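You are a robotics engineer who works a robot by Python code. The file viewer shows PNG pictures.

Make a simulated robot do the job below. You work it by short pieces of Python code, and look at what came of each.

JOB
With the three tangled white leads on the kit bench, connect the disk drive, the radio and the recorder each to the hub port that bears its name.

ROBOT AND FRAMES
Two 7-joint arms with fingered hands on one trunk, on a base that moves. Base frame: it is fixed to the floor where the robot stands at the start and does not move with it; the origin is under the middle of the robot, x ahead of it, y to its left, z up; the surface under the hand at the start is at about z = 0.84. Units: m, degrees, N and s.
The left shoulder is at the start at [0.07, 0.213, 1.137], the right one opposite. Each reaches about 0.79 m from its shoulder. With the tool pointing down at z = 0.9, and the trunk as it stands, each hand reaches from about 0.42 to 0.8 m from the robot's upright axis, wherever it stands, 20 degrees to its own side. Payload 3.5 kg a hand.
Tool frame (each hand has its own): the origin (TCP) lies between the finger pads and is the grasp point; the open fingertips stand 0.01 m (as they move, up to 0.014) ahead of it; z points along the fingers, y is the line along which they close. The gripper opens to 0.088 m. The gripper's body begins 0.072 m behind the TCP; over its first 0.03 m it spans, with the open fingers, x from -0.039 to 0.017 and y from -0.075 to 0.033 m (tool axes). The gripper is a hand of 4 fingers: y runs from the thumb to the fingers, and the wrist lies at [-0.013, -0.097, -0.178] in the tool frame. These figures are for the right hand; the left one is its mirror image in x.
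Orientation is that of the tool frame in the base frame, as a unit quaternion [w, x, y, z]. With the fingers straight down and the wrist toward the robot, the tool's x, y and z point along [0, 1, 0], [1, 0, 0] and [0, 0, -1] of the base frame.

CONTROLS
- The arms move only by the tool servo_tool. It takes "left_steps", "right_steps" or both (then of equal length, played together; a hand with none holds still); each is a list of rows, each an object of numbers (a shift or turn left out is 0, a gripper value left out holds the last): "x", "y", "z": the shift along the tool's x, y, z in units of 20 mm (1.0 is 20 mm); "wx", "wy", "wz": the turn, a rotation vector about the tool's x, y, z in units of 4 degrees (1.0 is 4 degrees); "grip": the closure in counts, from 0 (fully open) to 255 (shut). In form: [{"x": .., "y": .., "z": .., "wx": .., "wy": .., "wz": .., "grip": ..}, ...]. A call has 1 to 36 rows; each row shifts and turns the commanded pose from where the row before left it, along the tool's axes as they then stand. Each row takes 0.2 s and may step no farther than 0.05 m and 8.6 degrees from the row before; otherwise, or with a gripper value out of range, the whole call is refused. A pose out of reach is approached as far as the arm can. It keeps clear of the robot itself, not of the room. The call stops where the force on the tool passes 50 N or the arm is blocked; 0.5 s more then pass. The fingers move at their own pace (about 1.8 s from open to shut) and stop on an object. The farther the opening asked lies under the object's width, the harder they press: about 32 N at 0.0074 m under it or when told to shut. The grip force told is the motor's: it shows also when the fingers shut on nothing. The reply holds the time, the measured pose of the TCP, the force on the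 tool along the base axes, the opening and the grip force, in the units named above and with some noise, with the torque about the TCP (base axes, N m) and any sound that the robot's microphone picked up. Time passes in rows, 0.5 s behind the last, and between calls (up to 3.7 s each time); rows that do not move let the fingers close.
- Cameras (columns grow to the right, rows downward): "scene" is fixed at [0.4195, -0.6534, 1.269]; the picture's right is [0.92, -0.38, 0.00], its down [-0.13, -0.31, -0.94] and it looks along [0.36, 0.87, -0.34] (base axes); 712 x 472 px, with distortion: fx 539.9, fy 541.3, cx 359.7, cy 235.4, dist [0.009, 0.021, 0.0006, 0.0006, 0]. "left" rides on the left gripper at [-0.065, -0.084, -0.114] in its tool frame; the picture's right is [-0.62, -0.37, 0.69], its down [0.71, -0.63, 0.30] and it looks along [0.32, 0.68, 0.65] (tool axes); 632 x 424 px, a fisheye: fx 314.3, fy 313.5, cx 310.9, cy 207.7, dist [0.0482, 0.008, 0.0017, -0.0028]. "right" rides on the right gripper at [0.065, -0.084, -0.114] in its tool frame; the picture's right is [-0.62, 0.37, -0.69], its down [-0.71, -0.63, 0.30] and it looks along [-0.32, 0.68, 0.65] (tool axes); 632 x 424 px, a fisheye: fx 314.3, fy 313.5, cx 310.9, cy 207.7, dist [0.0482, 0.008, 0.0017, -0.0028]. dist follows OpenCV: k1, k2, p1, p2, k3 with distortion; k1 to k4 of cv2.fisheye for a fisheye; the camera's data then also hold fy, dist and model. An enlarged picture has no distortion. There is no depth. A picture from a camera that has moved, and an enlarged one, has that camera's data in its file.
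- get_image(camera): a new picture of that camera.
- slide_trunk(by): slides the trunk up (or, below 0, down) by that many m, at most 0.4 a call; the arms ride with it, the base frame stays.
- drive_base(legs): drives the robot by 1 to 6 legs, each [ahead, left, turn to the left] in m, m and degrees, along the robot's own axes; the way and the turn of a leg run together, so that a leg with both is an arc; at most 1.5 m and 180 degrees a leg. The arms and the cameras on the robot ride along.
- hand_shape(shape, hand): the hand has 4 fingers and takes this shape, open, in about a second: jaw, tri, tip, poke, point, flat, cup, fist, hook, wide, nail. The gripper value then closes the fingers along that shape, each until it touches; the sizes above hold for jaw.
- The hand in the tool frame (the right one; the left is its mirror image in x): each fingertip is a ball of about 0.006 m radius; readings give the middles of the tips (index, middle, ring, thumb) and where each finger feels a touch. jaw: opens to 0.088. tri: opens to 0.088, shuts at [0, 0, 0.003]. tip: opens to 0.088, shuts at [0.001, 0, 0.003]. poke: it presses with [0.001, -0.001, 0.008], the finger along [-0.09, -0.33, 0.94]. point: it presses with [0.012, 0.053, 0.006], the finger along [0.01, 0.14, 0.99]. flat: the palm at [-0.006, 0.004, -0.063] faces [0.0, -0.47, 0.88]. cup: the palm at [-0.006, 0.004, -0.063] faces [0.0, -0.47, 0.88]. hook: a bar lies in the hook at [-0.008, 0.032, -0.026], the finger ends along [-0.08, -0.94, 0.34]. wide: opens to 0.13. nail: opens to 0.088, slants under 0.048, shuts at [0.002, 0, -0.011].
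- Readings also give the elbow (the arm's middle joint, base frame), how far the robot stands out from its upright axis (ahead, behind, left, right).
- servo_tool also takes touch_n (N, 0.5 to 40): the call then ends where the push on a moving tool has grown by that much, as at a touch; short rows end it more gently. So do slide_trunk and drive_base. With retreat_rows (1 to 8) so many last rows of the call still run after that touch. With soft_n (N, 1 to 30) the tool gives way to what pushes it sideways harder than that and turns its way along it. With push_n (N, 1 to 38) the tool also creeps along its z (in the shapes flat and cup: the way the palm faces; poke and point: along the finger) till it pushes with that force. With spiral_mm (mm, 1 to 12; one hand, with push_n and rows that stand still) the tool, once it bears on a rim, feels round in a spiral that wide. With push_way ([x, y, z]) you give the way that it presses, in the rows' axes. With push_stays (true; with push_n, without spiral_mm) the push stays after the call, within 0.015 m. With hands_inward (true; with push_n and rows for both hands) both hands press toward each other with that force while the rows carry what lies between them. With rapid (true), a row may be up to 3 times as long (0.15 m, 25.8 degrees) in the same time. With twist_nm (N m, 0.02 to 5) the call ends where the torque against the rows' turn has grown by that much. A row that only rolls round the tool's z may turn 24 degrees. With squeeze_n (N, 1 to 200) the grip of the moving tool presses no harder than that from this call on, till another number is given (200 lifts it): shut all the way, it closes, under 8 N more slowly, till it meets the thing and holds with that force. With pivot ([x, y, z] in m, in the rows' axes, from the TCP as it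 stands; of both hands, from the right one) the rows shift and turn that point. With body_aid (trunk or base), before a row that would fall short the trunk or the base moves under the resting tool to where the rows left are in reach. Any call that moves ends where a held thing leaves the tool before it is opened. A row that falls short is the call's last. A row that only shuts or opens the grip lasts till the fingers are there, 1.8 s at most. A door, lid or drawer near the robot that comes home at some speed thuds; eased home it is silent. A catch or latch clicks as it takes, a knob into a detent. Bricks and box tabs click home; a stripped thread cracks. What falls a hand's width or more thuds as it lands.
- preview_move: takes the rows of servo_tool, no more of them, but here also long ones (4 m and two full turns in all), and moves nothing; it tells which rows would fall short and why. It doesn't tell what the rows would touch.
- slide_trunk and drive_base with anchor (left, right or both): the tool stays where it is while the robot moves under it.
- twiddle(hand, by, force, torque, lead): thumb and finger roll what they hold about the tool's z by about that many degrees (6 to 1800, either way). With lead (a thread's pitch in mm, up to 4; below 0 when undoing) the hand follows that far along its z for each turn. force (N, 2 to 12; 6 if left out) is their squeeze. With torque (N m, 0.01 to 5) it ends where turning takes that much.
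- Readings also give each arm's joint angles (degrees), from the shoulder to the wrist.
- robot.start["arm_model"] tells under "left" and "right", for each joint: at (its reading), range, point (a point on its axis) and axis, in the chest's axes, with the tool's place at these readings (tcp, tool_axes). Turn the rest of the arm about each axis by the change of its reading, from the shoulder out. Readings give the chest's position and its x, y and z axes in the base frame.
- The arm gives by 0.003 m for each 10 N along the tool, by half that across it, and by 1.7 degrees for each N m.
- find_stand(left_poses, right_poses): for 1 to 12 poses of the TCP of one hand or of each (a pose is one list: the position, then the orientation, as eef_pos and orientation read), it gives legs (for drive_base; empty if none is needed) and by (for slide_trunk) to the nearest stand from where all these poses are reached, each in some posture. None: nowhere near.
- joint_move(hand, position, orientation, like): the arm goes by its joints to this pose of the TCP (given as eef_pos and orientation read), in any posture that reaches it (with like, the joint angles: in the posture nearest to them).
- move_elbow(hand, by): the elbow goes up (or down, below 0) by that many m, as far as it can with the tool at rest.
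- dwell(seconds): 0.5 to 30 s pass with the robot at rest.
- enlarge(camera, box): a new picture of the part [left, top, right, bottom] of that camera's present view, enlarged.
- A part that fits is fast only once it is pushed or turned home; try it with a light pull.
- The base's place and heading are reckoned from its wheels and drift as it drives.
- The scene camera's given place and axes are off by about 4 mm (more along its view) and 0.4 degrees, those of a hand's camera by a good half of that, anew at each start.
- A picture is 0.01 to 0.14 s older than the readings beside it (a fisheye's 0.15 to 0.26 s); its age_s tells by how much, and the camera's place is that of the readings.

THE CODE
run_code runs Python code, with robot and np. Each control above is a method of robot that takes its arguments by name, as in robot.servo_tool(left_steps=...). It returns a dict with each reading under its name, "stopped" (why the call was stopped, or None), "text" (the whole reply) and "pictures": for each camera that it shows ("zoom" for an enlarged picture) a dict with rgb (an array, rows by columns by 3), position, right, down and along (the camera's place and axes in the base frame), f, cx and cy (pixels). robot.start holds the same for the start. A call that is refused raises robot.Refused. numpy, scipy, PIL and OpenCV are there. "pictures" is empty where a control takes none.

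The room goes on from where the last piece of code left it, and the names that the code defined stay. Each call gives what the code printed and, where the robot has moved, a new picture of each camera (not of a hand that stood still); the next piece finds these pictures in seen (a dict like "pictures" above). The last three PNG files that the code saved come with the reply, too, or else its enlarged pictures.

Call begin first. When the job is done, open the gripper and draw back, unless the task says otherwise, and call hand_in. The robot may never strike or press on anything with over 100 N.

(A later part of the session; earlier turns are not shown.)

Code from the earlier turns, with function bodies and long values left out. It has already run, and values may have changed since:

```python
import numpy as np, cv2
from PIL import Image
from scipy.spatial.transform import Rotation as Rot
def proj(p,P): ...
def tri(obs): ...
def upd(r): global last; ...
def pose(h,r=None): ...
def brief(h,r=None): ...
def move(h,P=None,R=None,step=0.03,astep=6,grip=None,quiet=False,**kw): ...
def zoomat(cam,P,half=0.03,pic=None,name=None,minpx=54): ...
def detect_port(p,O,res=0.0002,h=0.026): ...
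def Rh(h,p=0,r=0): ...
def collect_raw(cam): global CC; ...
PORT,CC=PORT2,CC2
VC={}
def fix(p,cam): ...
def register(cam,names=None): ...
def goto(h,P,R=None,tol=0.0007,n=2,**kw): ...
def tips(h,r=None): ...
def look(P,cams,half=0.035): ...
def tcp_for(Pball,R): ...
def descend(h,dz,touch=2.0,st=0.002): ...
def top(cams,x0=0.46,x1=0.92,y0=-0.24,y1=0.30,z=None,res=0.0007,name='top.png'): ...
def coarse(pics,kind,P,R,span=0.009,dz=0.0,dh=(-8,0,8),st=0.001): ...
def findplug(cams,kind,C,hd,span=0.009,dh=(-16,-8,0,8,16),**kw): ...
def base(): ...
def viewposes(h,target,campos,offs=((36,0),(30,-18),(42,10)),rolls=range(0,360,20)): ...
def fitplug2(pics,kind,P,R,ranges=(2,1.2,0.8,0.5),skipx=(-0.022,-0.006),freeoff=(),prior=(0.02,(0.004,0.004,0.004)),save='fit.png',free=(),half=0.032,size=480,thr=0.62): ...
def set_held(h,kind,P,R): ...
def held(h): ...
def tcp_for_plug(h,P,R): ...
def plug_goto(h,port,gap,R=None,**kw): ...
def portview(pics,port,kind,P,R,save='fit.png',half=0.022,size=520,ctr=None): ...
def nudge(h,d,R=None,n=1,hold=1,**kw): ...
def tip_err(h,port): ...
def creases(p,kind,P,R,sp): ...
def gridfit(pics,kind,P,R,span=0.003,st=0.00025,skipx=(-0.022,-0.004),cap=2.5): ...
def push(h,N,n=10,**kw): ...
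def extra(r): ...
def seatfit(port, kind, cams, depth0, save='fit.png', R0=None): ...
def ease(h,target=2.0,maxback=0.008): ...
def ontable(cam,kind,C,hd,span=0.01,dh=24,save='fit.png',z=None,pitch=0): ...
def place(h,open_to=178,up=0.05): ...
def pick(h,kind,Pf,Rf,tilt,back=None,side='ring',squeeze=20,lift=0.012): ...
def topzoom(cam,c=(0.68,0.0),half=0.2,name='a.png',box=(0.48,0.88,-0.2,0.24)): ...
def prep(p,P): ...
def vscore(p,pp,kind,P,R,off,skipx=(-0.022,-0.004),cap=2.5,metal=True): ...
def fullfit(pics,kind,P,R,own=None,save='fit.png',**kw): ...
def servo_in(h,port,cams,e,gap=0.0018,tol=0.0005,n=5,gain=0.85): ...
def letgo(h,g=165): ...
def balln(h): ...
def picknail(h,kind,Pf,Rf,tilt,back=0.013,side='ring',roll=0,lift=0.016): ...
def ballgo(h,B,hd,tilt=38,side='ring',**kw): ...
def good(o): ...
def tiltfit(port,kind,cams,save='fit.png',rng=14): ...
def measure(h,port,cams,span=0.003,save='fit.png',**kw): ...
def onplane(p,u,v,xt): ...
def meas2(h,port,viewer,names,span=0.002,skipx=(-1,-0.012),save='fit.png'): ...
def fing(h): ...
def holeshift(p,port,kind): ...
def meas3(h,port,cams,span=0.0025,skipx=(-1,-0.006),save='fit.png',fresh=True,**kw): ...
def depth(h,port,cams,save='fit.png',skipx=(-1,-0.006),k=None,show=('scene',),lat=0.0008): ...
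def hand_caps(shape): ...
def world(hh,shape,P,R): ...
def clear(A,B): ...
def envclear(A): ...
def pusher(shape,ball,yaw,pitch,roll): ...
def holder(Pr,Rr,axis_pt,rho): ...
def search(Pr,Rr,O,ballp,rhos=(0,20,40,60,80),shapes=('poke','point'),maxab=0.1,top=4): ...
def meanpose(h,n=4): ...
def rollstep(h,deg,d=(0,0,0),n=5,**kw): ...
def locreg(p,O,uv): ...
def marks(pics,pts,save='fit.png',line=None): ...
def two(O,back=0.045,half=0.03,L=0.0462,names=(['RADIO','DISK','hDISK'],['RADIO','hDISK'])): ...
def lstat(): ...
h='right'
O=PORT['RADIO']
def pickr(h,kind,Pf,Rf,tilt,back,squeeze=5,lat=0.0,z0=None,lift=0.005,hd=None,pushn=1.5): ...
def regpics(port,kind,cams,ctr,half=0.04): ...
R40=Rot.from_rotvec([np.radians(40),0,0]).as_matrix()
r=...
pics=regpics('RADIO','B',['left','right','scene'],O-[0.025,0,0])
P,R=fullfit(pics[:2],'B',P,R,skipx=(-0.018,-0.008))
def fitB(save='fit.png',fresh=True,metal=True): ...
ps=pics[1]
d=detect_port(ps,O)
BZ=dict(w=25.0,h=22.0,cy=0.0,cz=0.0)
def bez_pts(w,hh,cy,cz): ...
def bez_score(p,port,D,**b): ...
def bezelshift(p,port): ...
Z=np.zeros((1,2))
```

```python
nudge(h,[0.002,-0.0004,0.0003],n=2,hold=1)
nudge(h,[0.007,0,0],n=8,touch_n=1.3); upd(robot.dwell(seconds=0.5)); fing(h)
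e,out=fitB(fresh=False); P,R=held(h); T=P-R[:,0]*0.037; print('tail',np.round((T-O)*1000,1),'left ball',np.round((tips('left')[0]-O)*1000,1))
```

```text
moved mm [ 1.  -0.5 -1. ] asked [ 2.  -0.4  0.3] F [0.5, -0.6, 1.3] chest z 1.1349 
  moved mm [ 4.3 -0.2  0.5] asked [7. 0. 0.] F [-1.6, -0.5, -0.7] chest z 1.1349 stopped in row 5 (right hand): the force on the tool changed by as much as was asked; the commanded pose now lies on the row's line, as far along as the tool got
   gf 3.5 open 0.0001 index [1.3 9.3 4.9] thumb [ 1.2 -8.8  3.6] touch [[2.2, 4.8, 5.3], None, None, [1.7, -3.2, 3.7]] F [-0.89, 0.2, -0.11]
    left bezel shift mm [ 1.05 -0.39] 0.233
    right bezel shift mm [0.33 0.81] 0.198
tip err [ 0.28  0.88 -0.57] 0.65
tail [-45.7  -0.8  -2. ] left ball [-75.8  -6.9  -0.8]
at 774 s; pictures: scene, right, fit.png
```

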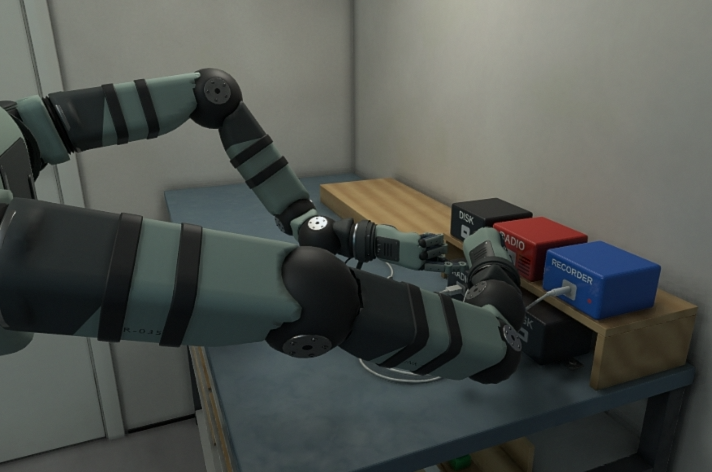

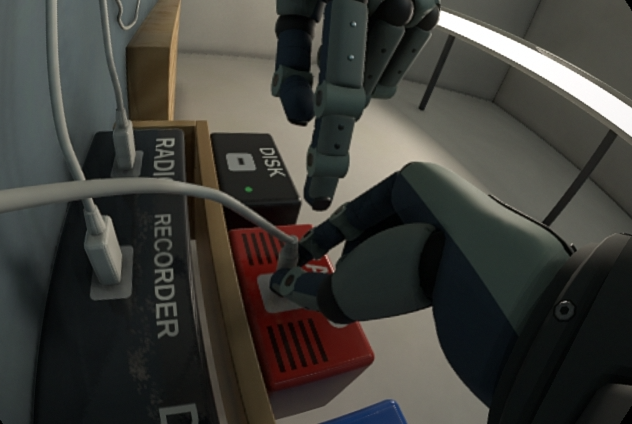

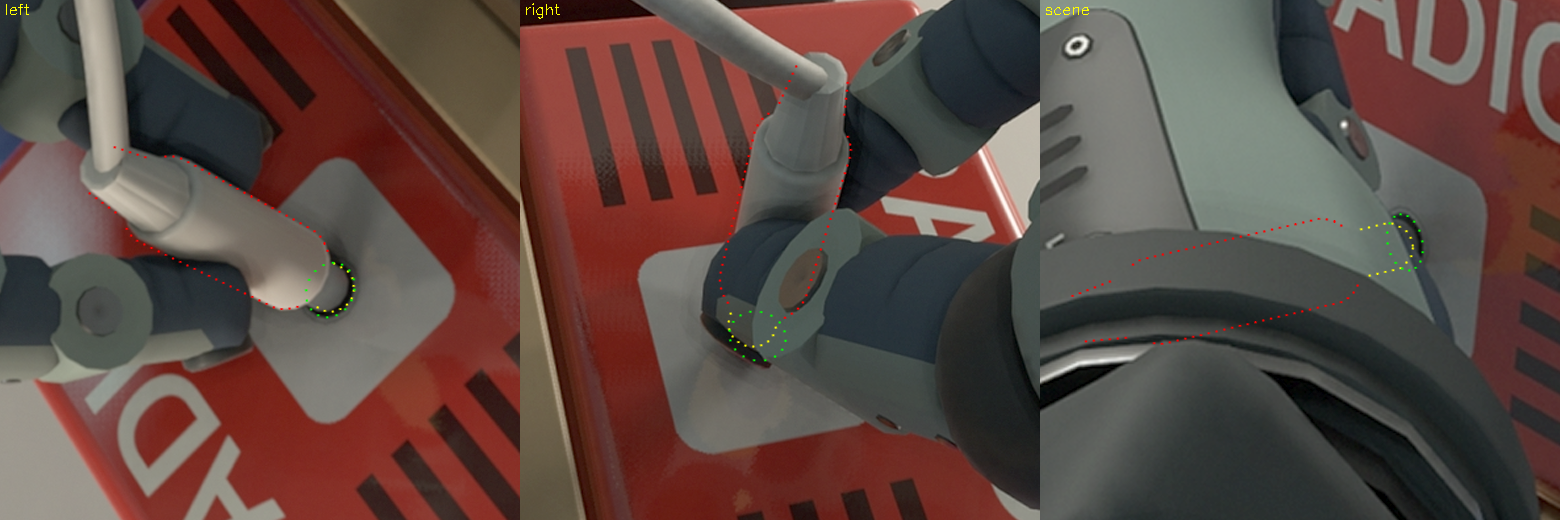

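```python
nudge('left',[0.0175,0.0052,-0.0005],n=5,hold=2,touch_n=1.5); upd(robot.dwell(seconds=0.5)); fing('right')
def twoB(L=0.044):
    VC.clear(); pa=[]
    for p in look(O-[0.032,0,0.0],['right','left'],half=0.032):
        d=bezelshift(p,'RADIO'); pa.append(dict(p,cx=p['cx']+d[0],cy=p['cy']+d[1]))
    marks(pa,[(tips('left')[0],(255,0,0)),(O,(0,255,0))],line=(O-[L,0,0],O)); print('tip reading',np.round((tips('left')[0]-O)*1000,1)); return pa
pa=twoB()
```

```text
moved mm [17.7  5.1 -0.7] asked [17.5  5.2 -0.5] F [0.7, -0.1, -0.8] chest z 1.1349 
   gf 2.6 open 0.0004 index [1.3 9.3 4.9] thumb [ 1.2 -8.8  3.6] touch [[2.1, 4.9, 4.7], None, None, [2.3, -4.0, 3.5]] F [-0.77, -0.15, -0.04]
    right bezel shift mm [0.29 0.74] 0.22
    left bezel shift mm [2.03 0.42] 0.257
tip reading [-58.2  -1.8  -1.5]
at 777 s; pictures: scene, left, fit.png
```

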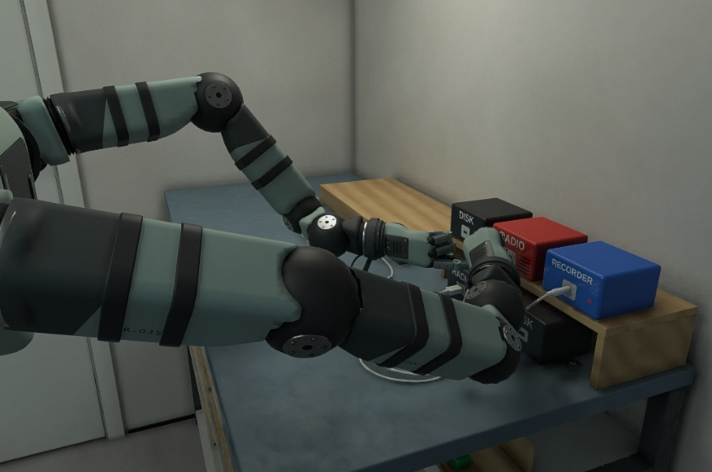

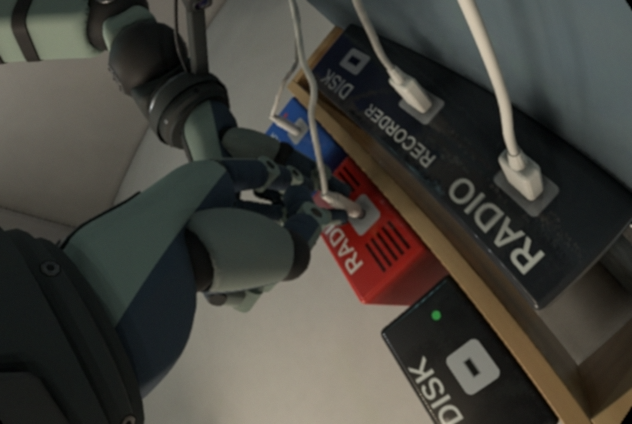

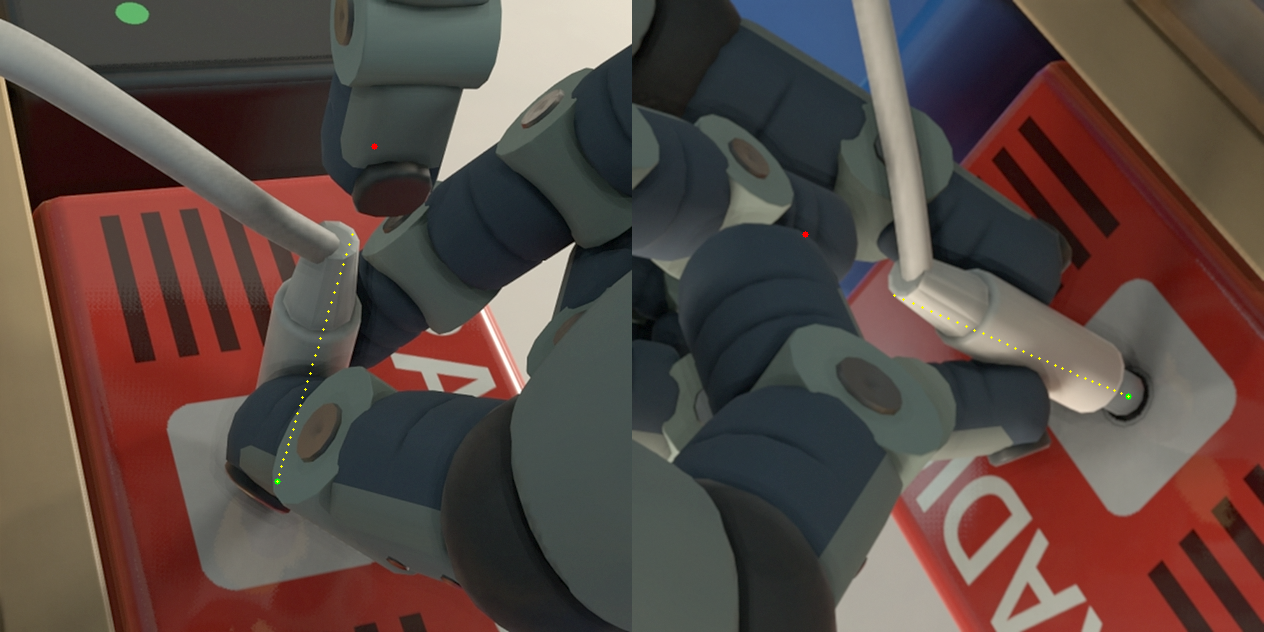

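```python
pr,pl=pa
T,r=tri([(pr,336,239),(pl,276,279)]); print('tail',np.round((T-O)*1000,1),r)
F,r=tri([(pr,383,150),(pl,173,235)]); print('ball',np.round((F-O)*1000,1),r)
```

```text
tail [-43.7  -0.3  -2. ] [0.2, 0.2]
ball [-57.9  -2.2  -1. ] [0.3, 0.3]
at 777 s; pictures: none, as the robot has not moved
```

```python
nudge('left',[0.006,0.0022,-0.0008],n=4,hold=2,touch_n=1.5); upd(robot.dwell(seconds=0.5)); fing('right')
pa=twoB()
```

```text
moved mm [6.4 4.3 0. ] asked [ 6.   2.2 -0.8] F [0.4, 0.2, 0.4] chest z 1.1349 
   gf 2.8 open 0.0004 index [1.3 9.3 4.9] thumb [ 1.2 -8.8  3.6] touch [[1.8, 5.6, 5.4], None, None, [2.4, -3.8, 3.9]] F [-0.74, 0.21, -0.08]
    right bezel shift mm [0.31 0.74] 0.22
    left bezel shift mm [ 0.48 -0.93] 0.261
tip reading [-51.9   2.5  -1.5]
at 778 s; pictures: scene, left, fit.png
```

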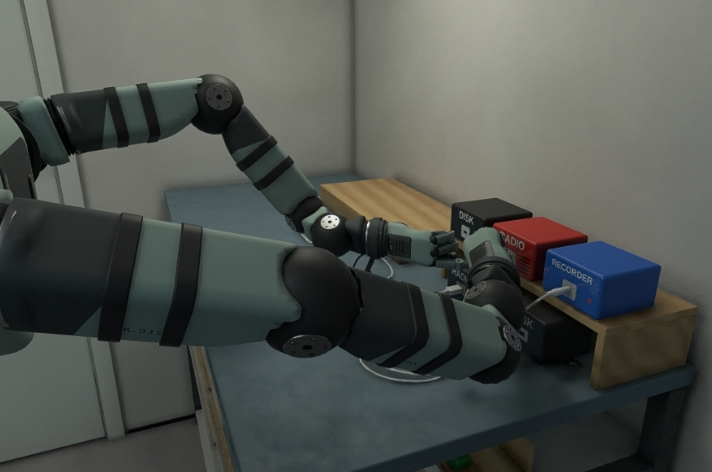

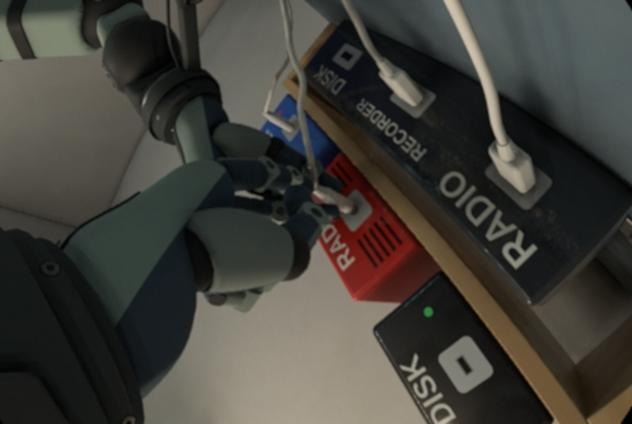

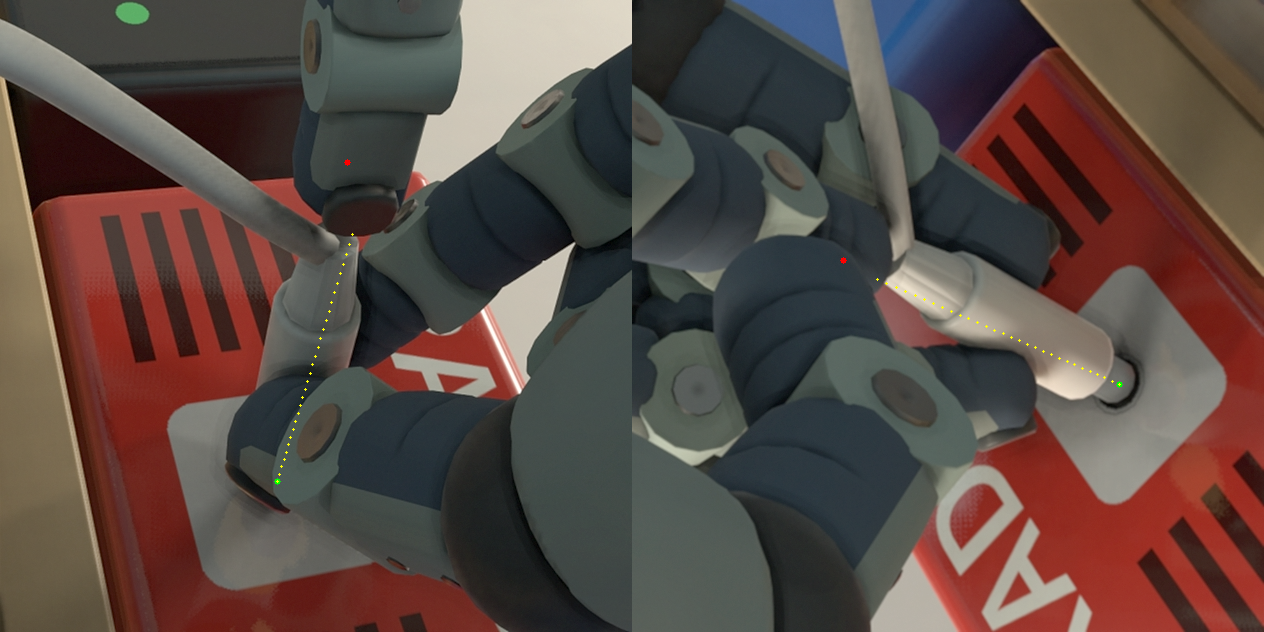

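```python
pr,pl=pa
T,r=tri([(pr,336,239),(pl,263,262)]); print('tail',np.round((T-O)*1000,1),r)
F,r=tri([(pr,353,172),(pl,208,249)]); print('ball',np.round((F-O)*1000,1),r)
```

```text
tail [-43.5  -0.2  -2.1] [0.4, 0.4]
ball [-51.9   0.9  -1.6] [0.3, 0.3]
at 778 s; pictures: none, as the robot has not moved
```

```python
nudge('left',[0.001,-0.0007,-0.0004],n=1,hold=1)
nudge('left',[0.006,0,0],n=8,touch_n=1.8); upd(robot.dwell(seconds=0.5)); lstat(); fing('right')
pa=twoB()
```

```text
moved mm [ 0.9 -1.2 -0.4] asked [ 1.  -0.7 -0.4] F [0.3, 0.2, -0.8] chest z 1.135 
  moved mm [ 2.1 -0.7 -1. ] asked [6. 0. 0.] F [-1.5, -1.1, -0.3] chest z 1.1349 stopped in row 8 (left hand): the force on the tool changed by as much as was asked; the commanded pose now lies on the row's line, as far along as the tool got
   left touch [[-0.0119, 0.0534, 0.0053], None, None, None] tip [-0.0122, 0.0532, 0.0003] F [-1.55, 0.55, 0.55] [-1.4, 0.8, 0.4] ball-O [-48.6  -0.2  -3.6]
   gf 2.5 open 0.0003 index [1.4 7.6 3.7] thumb [ 0.2 -7.8  3.7] touch [[2.2, 5.2, 5.2], None, None, [0.9, -4.7, 3.9]] F [-0.18, -0.4, -0.38]
    right bezel shift mm [0.45 0.87] 0.221
    left bezel shift mm [0.87 0.51] 0.253
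tip reading [-48.6  -0.2  -3.6]
at 782 s; pictures: scene, left, fit.png
```

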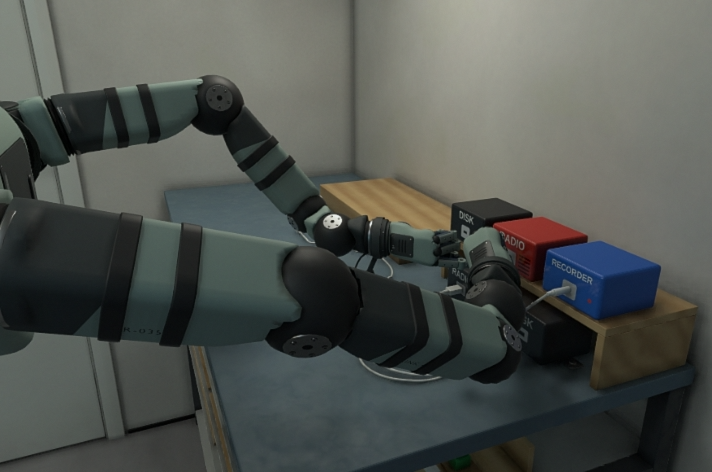

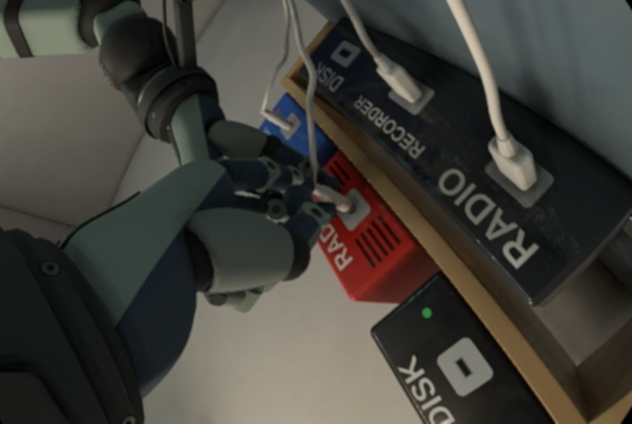

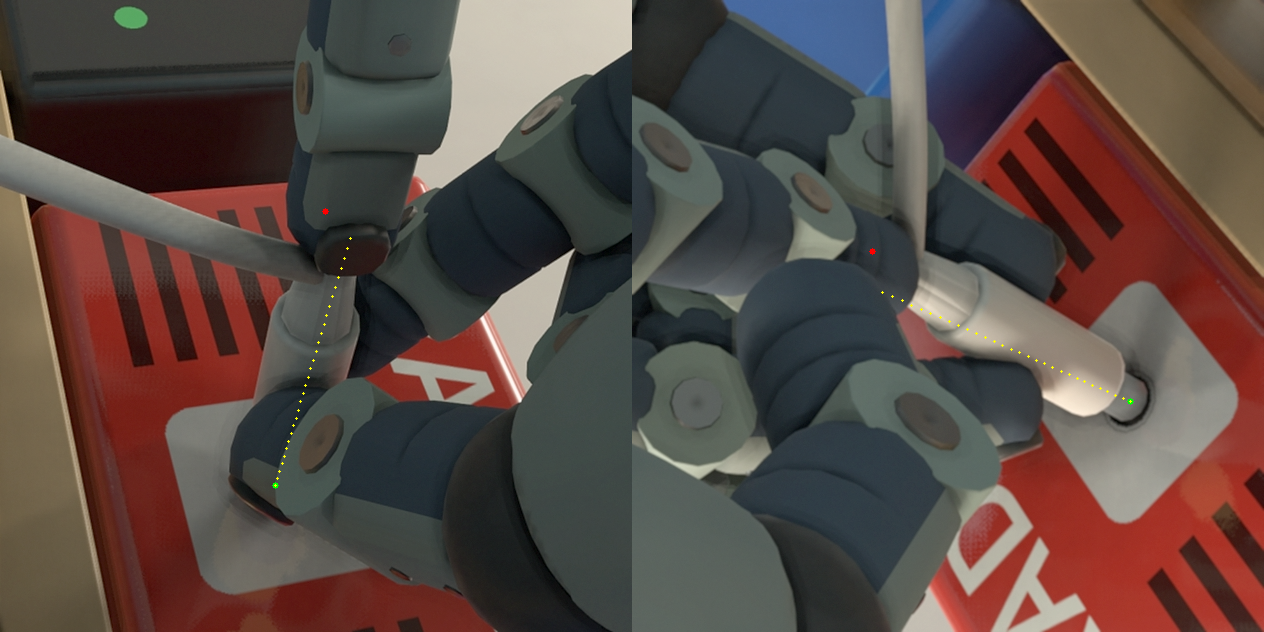

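```python
nudge('left',[0.0008,0.0007,0.0017],n=3); lstat()
push('right',1.2,n=3,push_stays=True); fing('right')
r=push('left',7,n=10); lstat(); fing('right')
pa=twoB()
```

```text
moved mm [2.1 1.3 2. ] asked [0.8 0.7 1.7] F [-3.1, 0.0, -0.5] chest z 1.135 
   left touch [[-0.0116, 0.0536, 0.0045], None, None, None] tip [-0.0122, 0.0532, 0.0003] F None [-3.1, 0.0, -0.5] ball-O [-46.6   1.1  -1.7]
  moved mm [ 1.1 -0.8 -1.1]
right pos [0.9052, -0.0364, 0.9538] F [-1.6, -0.8, -0.8] open 0.0002 gf 3.0 q [79.1, 8.3, 35.4, 25.4, -57.1, -8.6, -88.9] stop None
   gf 3.0 open 0.0002 index [1.4 7.6 3.7] thumb [ 0.5 -7.9  2.7] touch [[1.8, 6.3, 5.3], None, None, [2.3, -4.2, 4.1]] F [-0.57, -0.18, 0.37]
  moved mm [ 2.1 -2.2 -1.1]
left pos [0.8823, 0.0211, 0.9626] F [-7.1, 0.2, 1.0] open 0.0 gf 0.1 q [102.3, 8.5, 18.5, 74.9, -47.5, 35.8, -147.4] stop None
   left touch [[-0.0123, 0.0575, 0.0038], None, None, None] tip [-0.0116, 0.053, -0.0002] F [-4.94, 0.66, 0.23] [-7.1, 0.2, 1.0] ball-O [-45.6  -0.6  -1.8]
   gf 4.9 open 0.0 index [0.4 6.7 4.3] thumb [ 0.4 -8.3  3.3] touch [[2.2, 3.5, 5.2], None, None, [1.6, -5.4, 3.3]] F [-0.49, -1.77, -0.71]
    right bezel shift mm [-0.81 -0.27] 0.19
    left bezel shift mm [ 0.59 -0.96] 0.247
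tip reading [-45.6  -0.6  -1.8]
at 786 s; pictures: scene, left, fit.png
```

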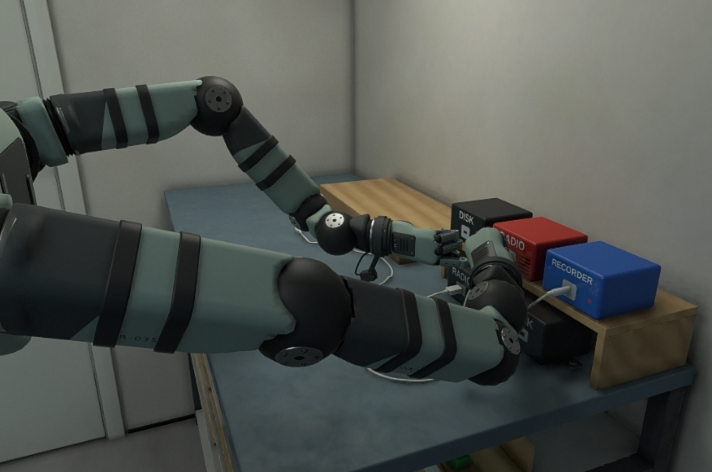

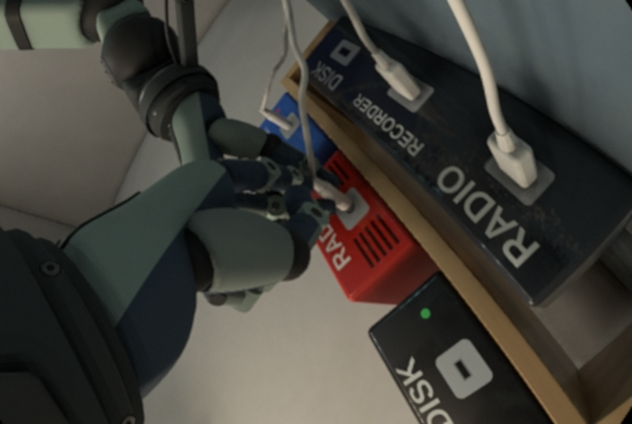

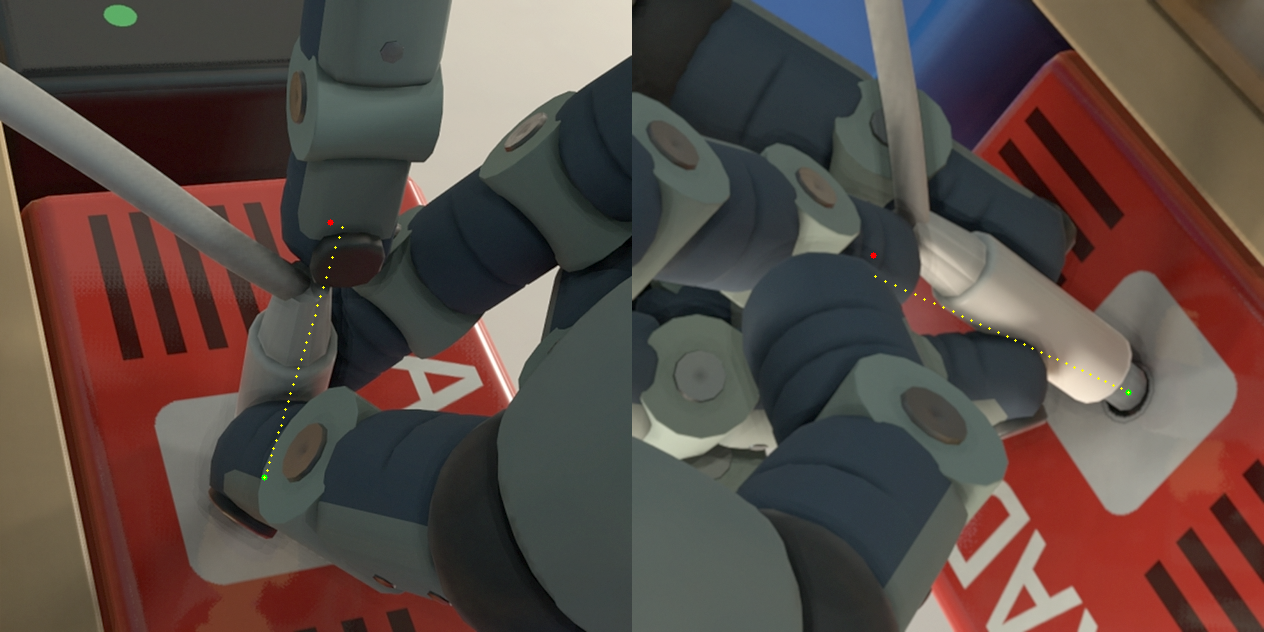

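```python
pr,pl=pa
T,r=tri([(pr,302,283),(pl,287,235)]); print('tail',np.round((T-O)*1000,1),r,np.linalg.norm(T-O))
S,r=tri([(pr,291,345),(pl,333,266)]); print('shoulder',np.round((S-O)*1000,1),r)
F,r=tri([(pr,342,220),(pl,236,256)]); print('ball',np.round((F-O)*1000,1),r)
brief('right'); print(np.round((tips('right')[[0,3]].mean(0)-O)*1000,1), last['chest position'])
z=zoomat('left',O-[0.004,0,0],0.012); z2=zoomat('left',O-[0.04,0,0],0.012); z3=zoomat('right',O-[0.04,0,0],0.012)
Image.fromarray(np.clip((np.hstack([z['rgb'],z2['rgb'],z3['rgb']])/255.)**0.7*255,0,255).astype(np.uint8)).save('z.png')
```

```text
tail [-39.9  -3.4  -4.7] [0.3, 0.3] 0.04036055581610217
shoulder [-31.   -4.   -3.9] [0.1, 0.1]
ball [-45.9  -0.9  -1. ] [0.3, 0.3]
right pos [0.9068, -0.037, 0.9548] F [-1.1, -2.8, -1.2] open 0.0 gf 4.9 q [77.7, 7.6, 37.1, 22.3, -56.7, -10.7, -88.5] stop None
[-19.8  -4.4  -0.5] [0.1779, -0.0191, 1.1348]
at 786 s; pictures: z.png
```

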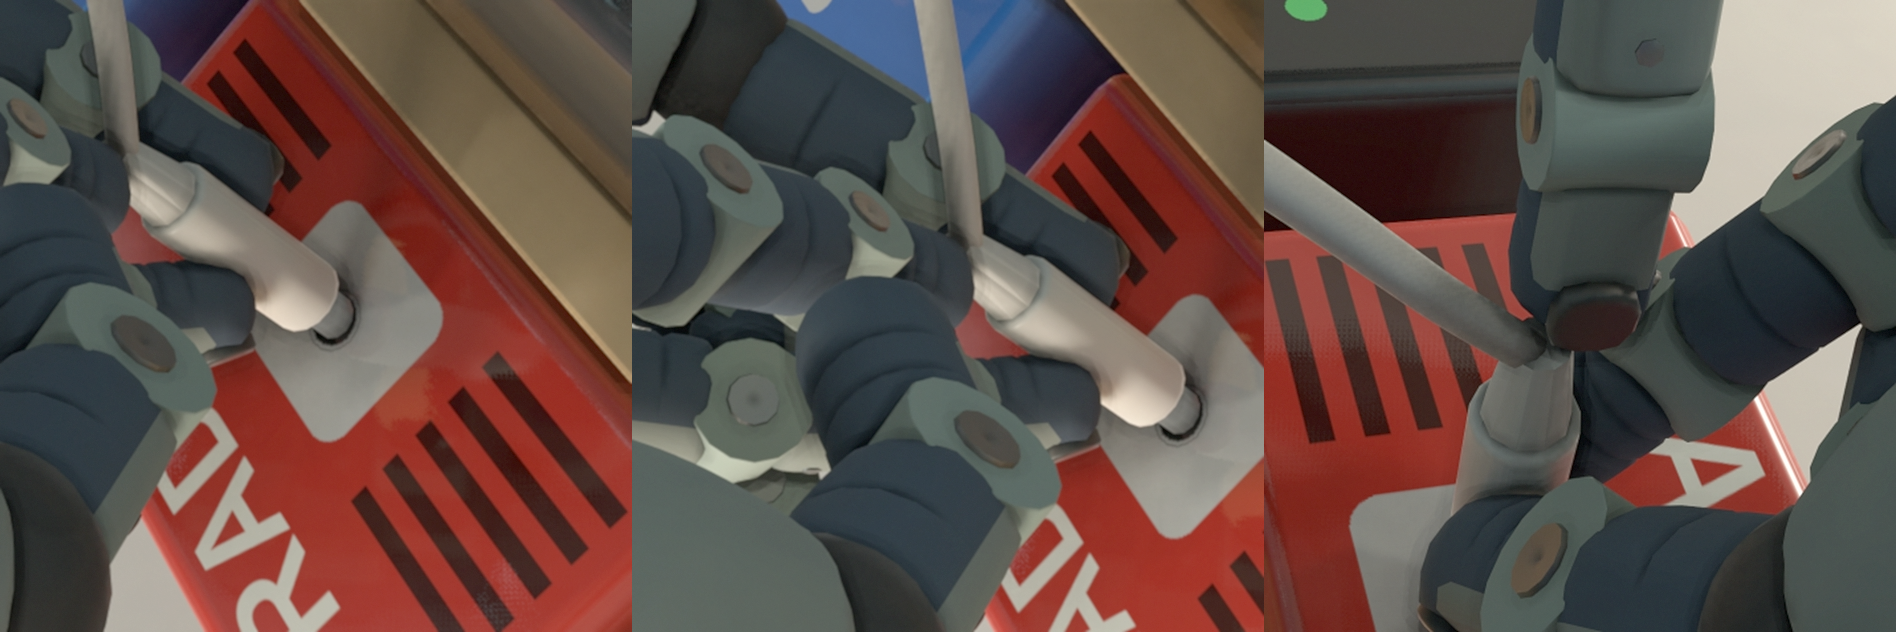

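```python
nudge('left',[-0.009,0,0],n=4); lstat()
nudge('right',[-0.0003,0.0008,0.0006],n=2); upd(robot.dwell(seconds=0.5)); fing('right')
pa=twoB()
```

```text
moved mm [-6.2  2.4  1.2] asked [-9.  0.  0.] F [0.4, 0.0, -0.7] chest z 1.1344 
   left touch None tip [-0.0124, 0.0526, 0.0003] F None [0.4, 0.0, -0.7] ball-O [-50.3   2.2  -1.3]
  moved mm [-0.2  0.   0.4] asked [-0.3  0.8  0.6] F [-0.8, -0.4, -0.3] chest z 1.1345 
   gf 3.1 open 0.0002 index [1.  9.1 4.5] thumb [ 0.8 -7.8  3.1] touch [[2.1, 5.3, 4.9], None, None, [1.8, -3.4, 4.0]] F [-0.22, 0.12, -0.27]
    right bezel shift mm [0.2  0.64] 0.217
    left bezel shift mm [ 0.14 -1.43] 0.241
tip reading [-50.3   2.2  -1.7]
at 789 s; pictures: scene, left, fit.png
```

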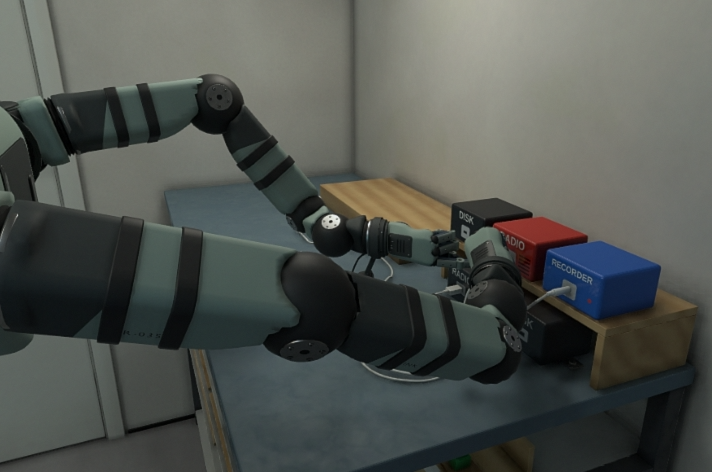

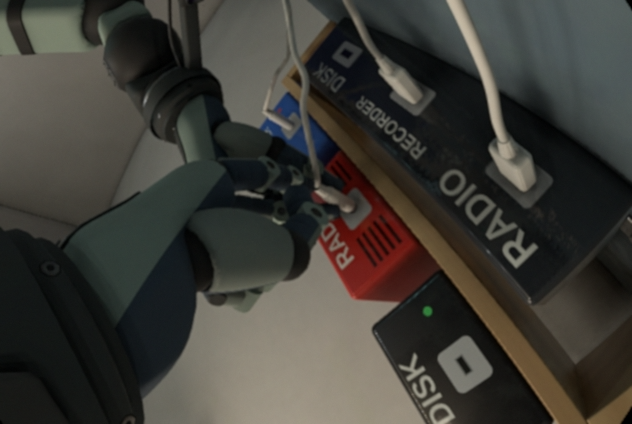

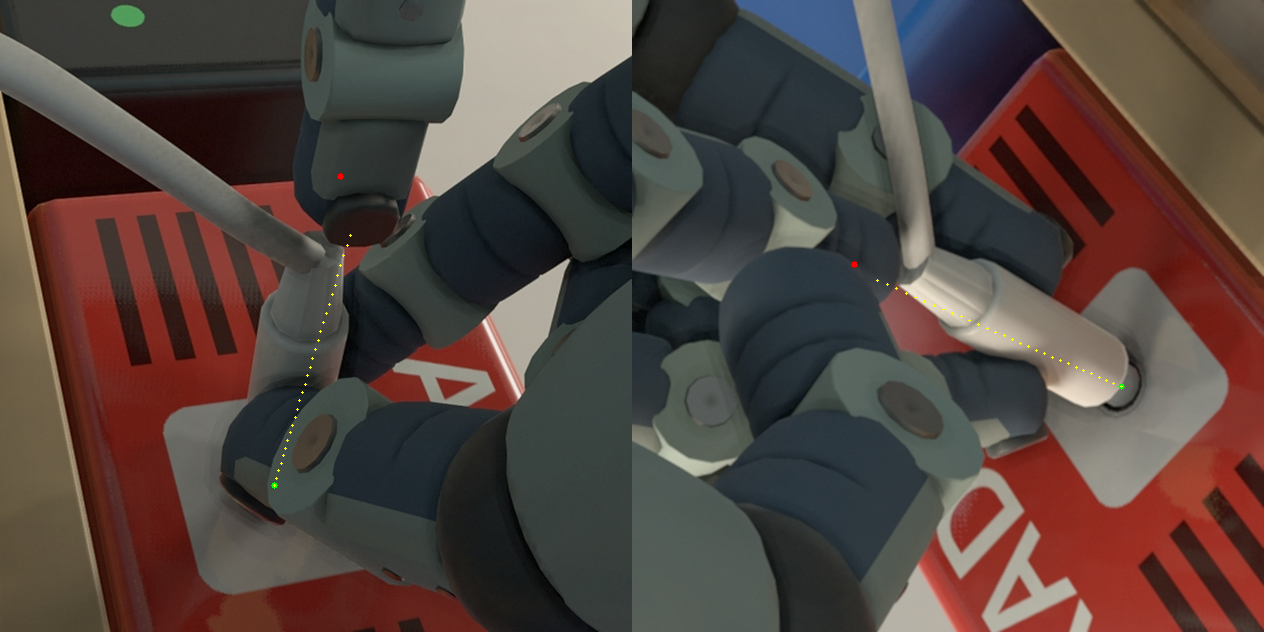

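```python
pr,pl=pa
T,r=tri([(pr,321,250),(pl,284,265)]); print('tail',np.round((T-O)*1000,1),r,np.linalg.norm(T-O))
F,r=tri([(pr,355,182),(pl,216,254)]); print('ball',np.round((F-O)*1000,1),r)
Cd,r=tri([(pr,232,188),(pl,258,130)]); print('cord pt?',np.round((Cd-O)*1000,1),r)
for v in (100,130,160,190):
    u=np.interp(v,[0,130,240],[240,258,284]); print(v,tri([(pr,232,188),(pl,u,v)]))
brief('right')
```

```text
tail [-41.5   0.3  -3. ] [0.6, 0.6] 0.0416499274121664
ball [-50.6   0.7  -1.2] [0.5, 0.5]
cord pt? [-54.2  -2.2 -14.6] [0.2, 0.2]
100 (array([ 0.8737, -0.0353,  0.9371]), [0.9, 0.9])
130 (array([ 0.8753, -0.0335,  0.9385]), [0.2, 0.2])
160 (array([ 0.8771, -0.0316,  0.9398]), [0.4, 0.4])
190 (array([ 0.8789, -0.0297,  0.9411]), [0.9, 0.9])
right pos [0.9062, -0.0356, 0.9546] F [0.3, -0.1, -0.6] open 0.0002 gf 3.1 q [79.0, 8.1, 35.4, 25.0, -57.0, -8.6, -88.7] stop None
at 789 s; pictures: none, as the robot has not moved
```

```python
nudge('left',[-0.012,0,0],n=3)
nudge('right',[-0.0015,0,0.0008],n=3); upd(robot.dwell(seconds=1.0)); fing('right')
pa=twoB()
```

```text
moved mm [-12.1  -1.8  -1.5] asked [-12.   0.   0.] F [-0.1, -0.3, -0.4] chest z 1.1344 
  moved mm [-1.1 -0.2  1.6] asked [-1.5  0.   0.8] F [0.3, -0.9, 0.6] chest z 1.1341 
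   gf 3.1 open 0.0001 index [0.3 3.9 3.7] thumb [ 0.7 -4.8  1.1] touch None F [-0.67, -0.42, 0.33]
    right bezel shift mm [-0.56  0.26] 0.199
    left bezel shift mm [ 0.89 -1.56] 0.245
tip reading [-62.5   0.3  -3.2]
at 792 s; pictures: scene, left, fit.png
```

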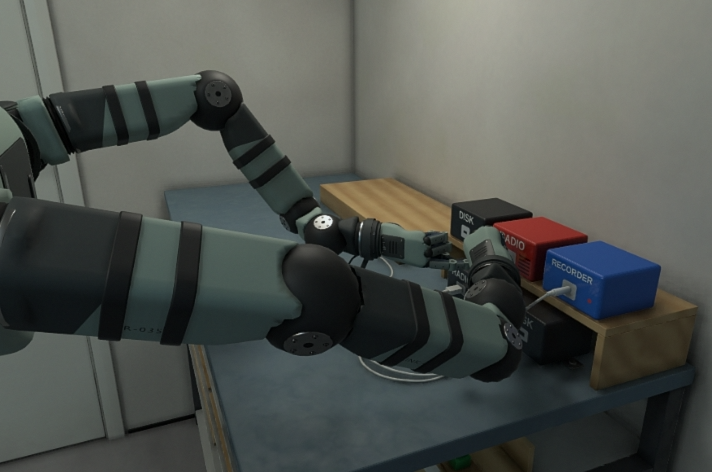

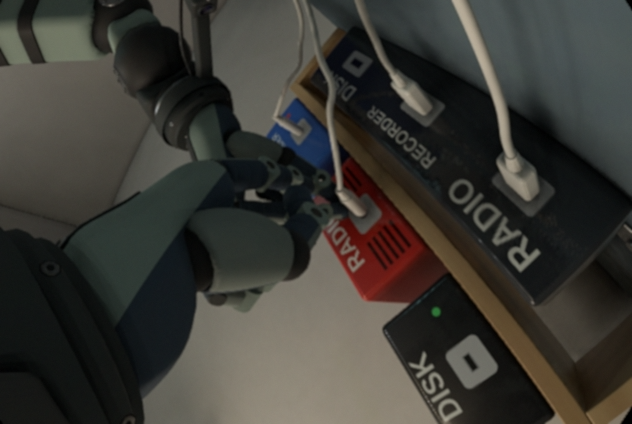

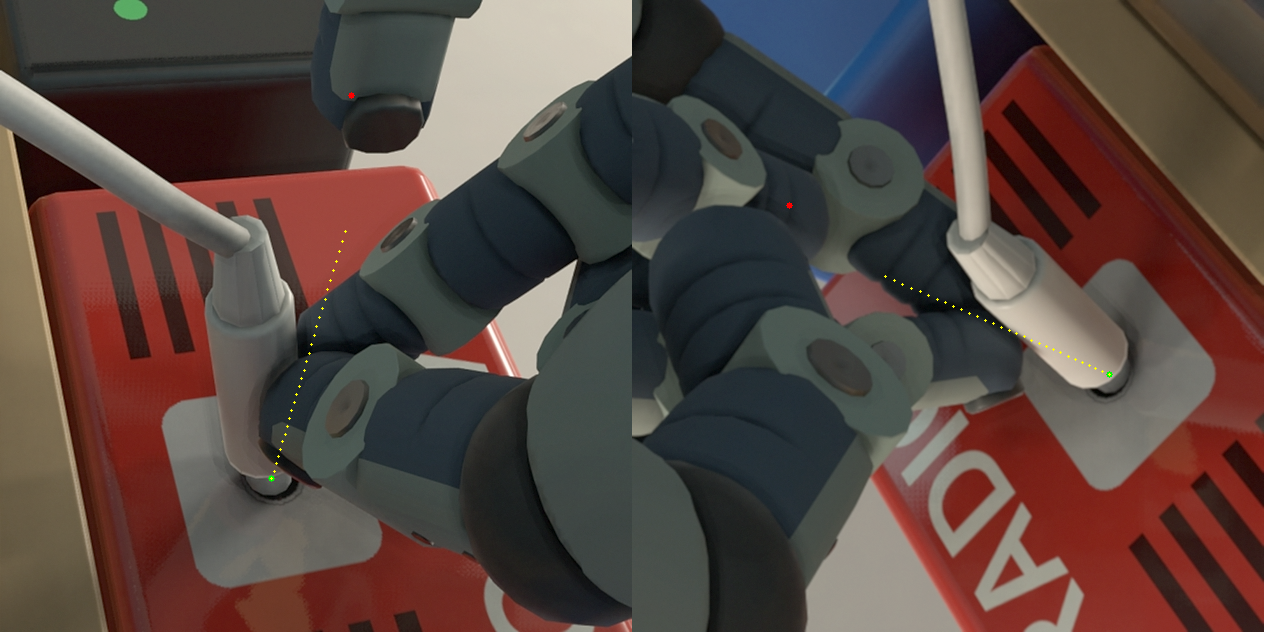

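```python
pr,pl=pa
T,r=tri([(pr,241,236),(pl,336,238)]); print('tail',np.round((T-O)*1000,1),r,np.linalg.norm(T-O))
nudge('left',[-0.012,0,0],n=3)
Pt,Rt=pose(h); move(h,Pt-Rt[:,0]*0.001-Rt[:,2]*0.001,quiet=True)
upd(robot.servo_tool(right_steps=[{'grip':203},{},{}])); fing(h)
pa=twoB()
```

```text
tail [-41.2   3.   -9.6] [0.0, 0.0] 0.04241703228109031
  moved mm [-11.8  -0.1   0.8] asked [-12.   0.   0.] F [0.2, -0.1, -1.1] chest z 1.1345 
   gf 0.0 open 0.0191 index [ 0.4 14.9  3.3] thumb [ -0.1 -14.2   2.4] touch None F [0.04, -0.12, 0.04]
    right bezel shift mm [-0.5   0.71] 0.159
    left bezel shift mm [-0.7  -1.49] 0.247
tip reading [-74.2   0.2  -2.6]
at 796 s; pictures: scene, right, left, fit.png
```

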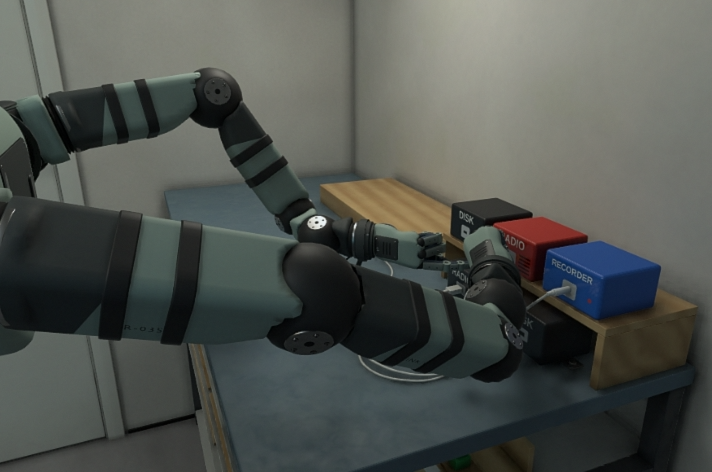

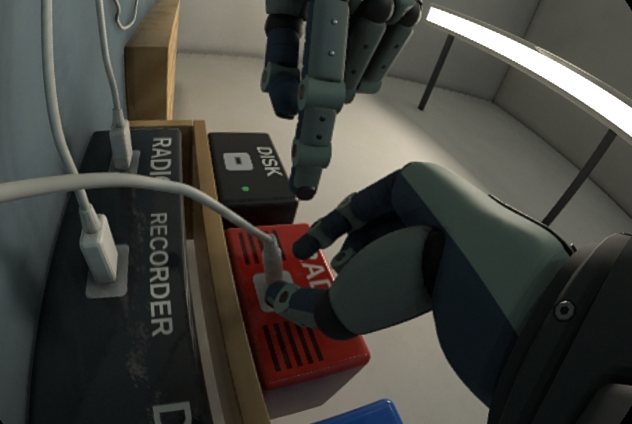

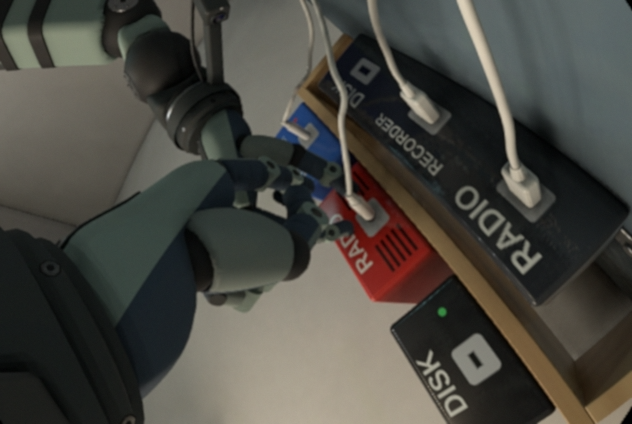

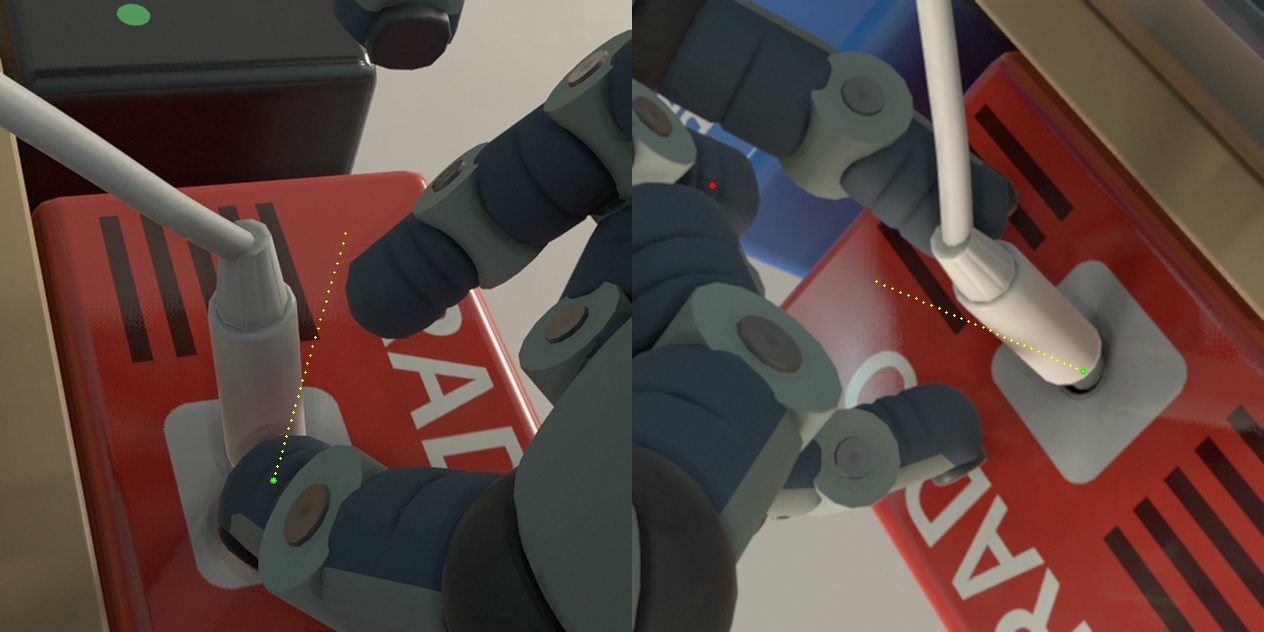

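```python
pr,pl=pa
T,r=tri([(pr,245,238),(pl,320,243)]); print('tail',np.round((T-O)*1000,1),r,np.linalg.norm(T-O))
O2=O-[0,0,0.0003]; d=(O2-T)/np.linalg.norm(O2-T); hd=np.degrees(np.arctan2(d[1],d[0])); pt=np.degrees(np.arcsin(d[2])); print(hd,pt)
Rj=Rh(hd,pt); Pj=T+d*0.037
Pt,Rt=pose(h); Q=Rot.from_rotvec([0,0,np.radians(-5)]).as_matrix()
Bt=Pj-Rj[:,0]*0.015; mid=tips(h)[[0,3]].mean(0); mt=Rt.T@(mid-Pt); dlt=Bt-(Q@Rt)@mt-Pt; print('move',np.round(dlt*1000,1))
nudge(h,dlt,Q@Rt,n=6,touch_n=1.5); upd(robot.dwell(seconds=0.6)); fing(h); brief(h)
def straddle():
    VC.clear(); pa=[]; raw=look(O-[0.025,0,0.004],['right','left'],half=0.032)
    for p in raw:
        d=bezelshift(p,'RADIO'); pa.append(dict(p,cx=p['cx']+d[0],cy=p['cy']+d[1]))
    tp=tips(h); print('mid in plug frame',np.round((tp[[0,3]].mean(0)-Pj)@Rj*1000,1),'pinch axis',np.round((tp[0]-tp[3])@Rj/np.linalg.norm(tp[0]-tp[3]),2))
    marks(pa,[(tp[0],(255,0,0)),(tp[3],(255,0,0)),(tp[[0,3]].mean(0),(255,0,255)),(O,(0,255,0))],line=(T,O2)); return pa
pa=straddle()
```

```text
tail [-41.6   2.6  -9.4] [0.0, 0.0] 0.04270084906954073
-3.633485188764626 12.342001405202968
move [ 3.4  5.6 -7.7]
  moved mm [ 2.6  6.  -8.2] asked [ 3.4  5.6 -7.7] F [-0.1, -0.2, 1.1] chest z 1.1344 
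   gf 0.0 open 0.0191 index [ 0.4 14.9  3.3] thumb [ -0.1 -14.2   2.4] touch None F [-0.14, 0.08, -0.05]
right pos [0.9064, -0.031, 0.9489] F [-0.6, 0.3, 0.3] open 0.0191 gf 0.0 q [84.8, 9.2, 30.8, 39.0, -53.7, 3.7, -93.9] stop None
    right bezel shift mm [-0.28  0.06] 0.085
    left bezel shift mm [-0.63 -1.47] 0.181
mid in plug frame [-15.8   0.4  -0.3] pinch axis [0.05 0.78 0.62]
at 798 s; pictures: scene, right, fit.png
```

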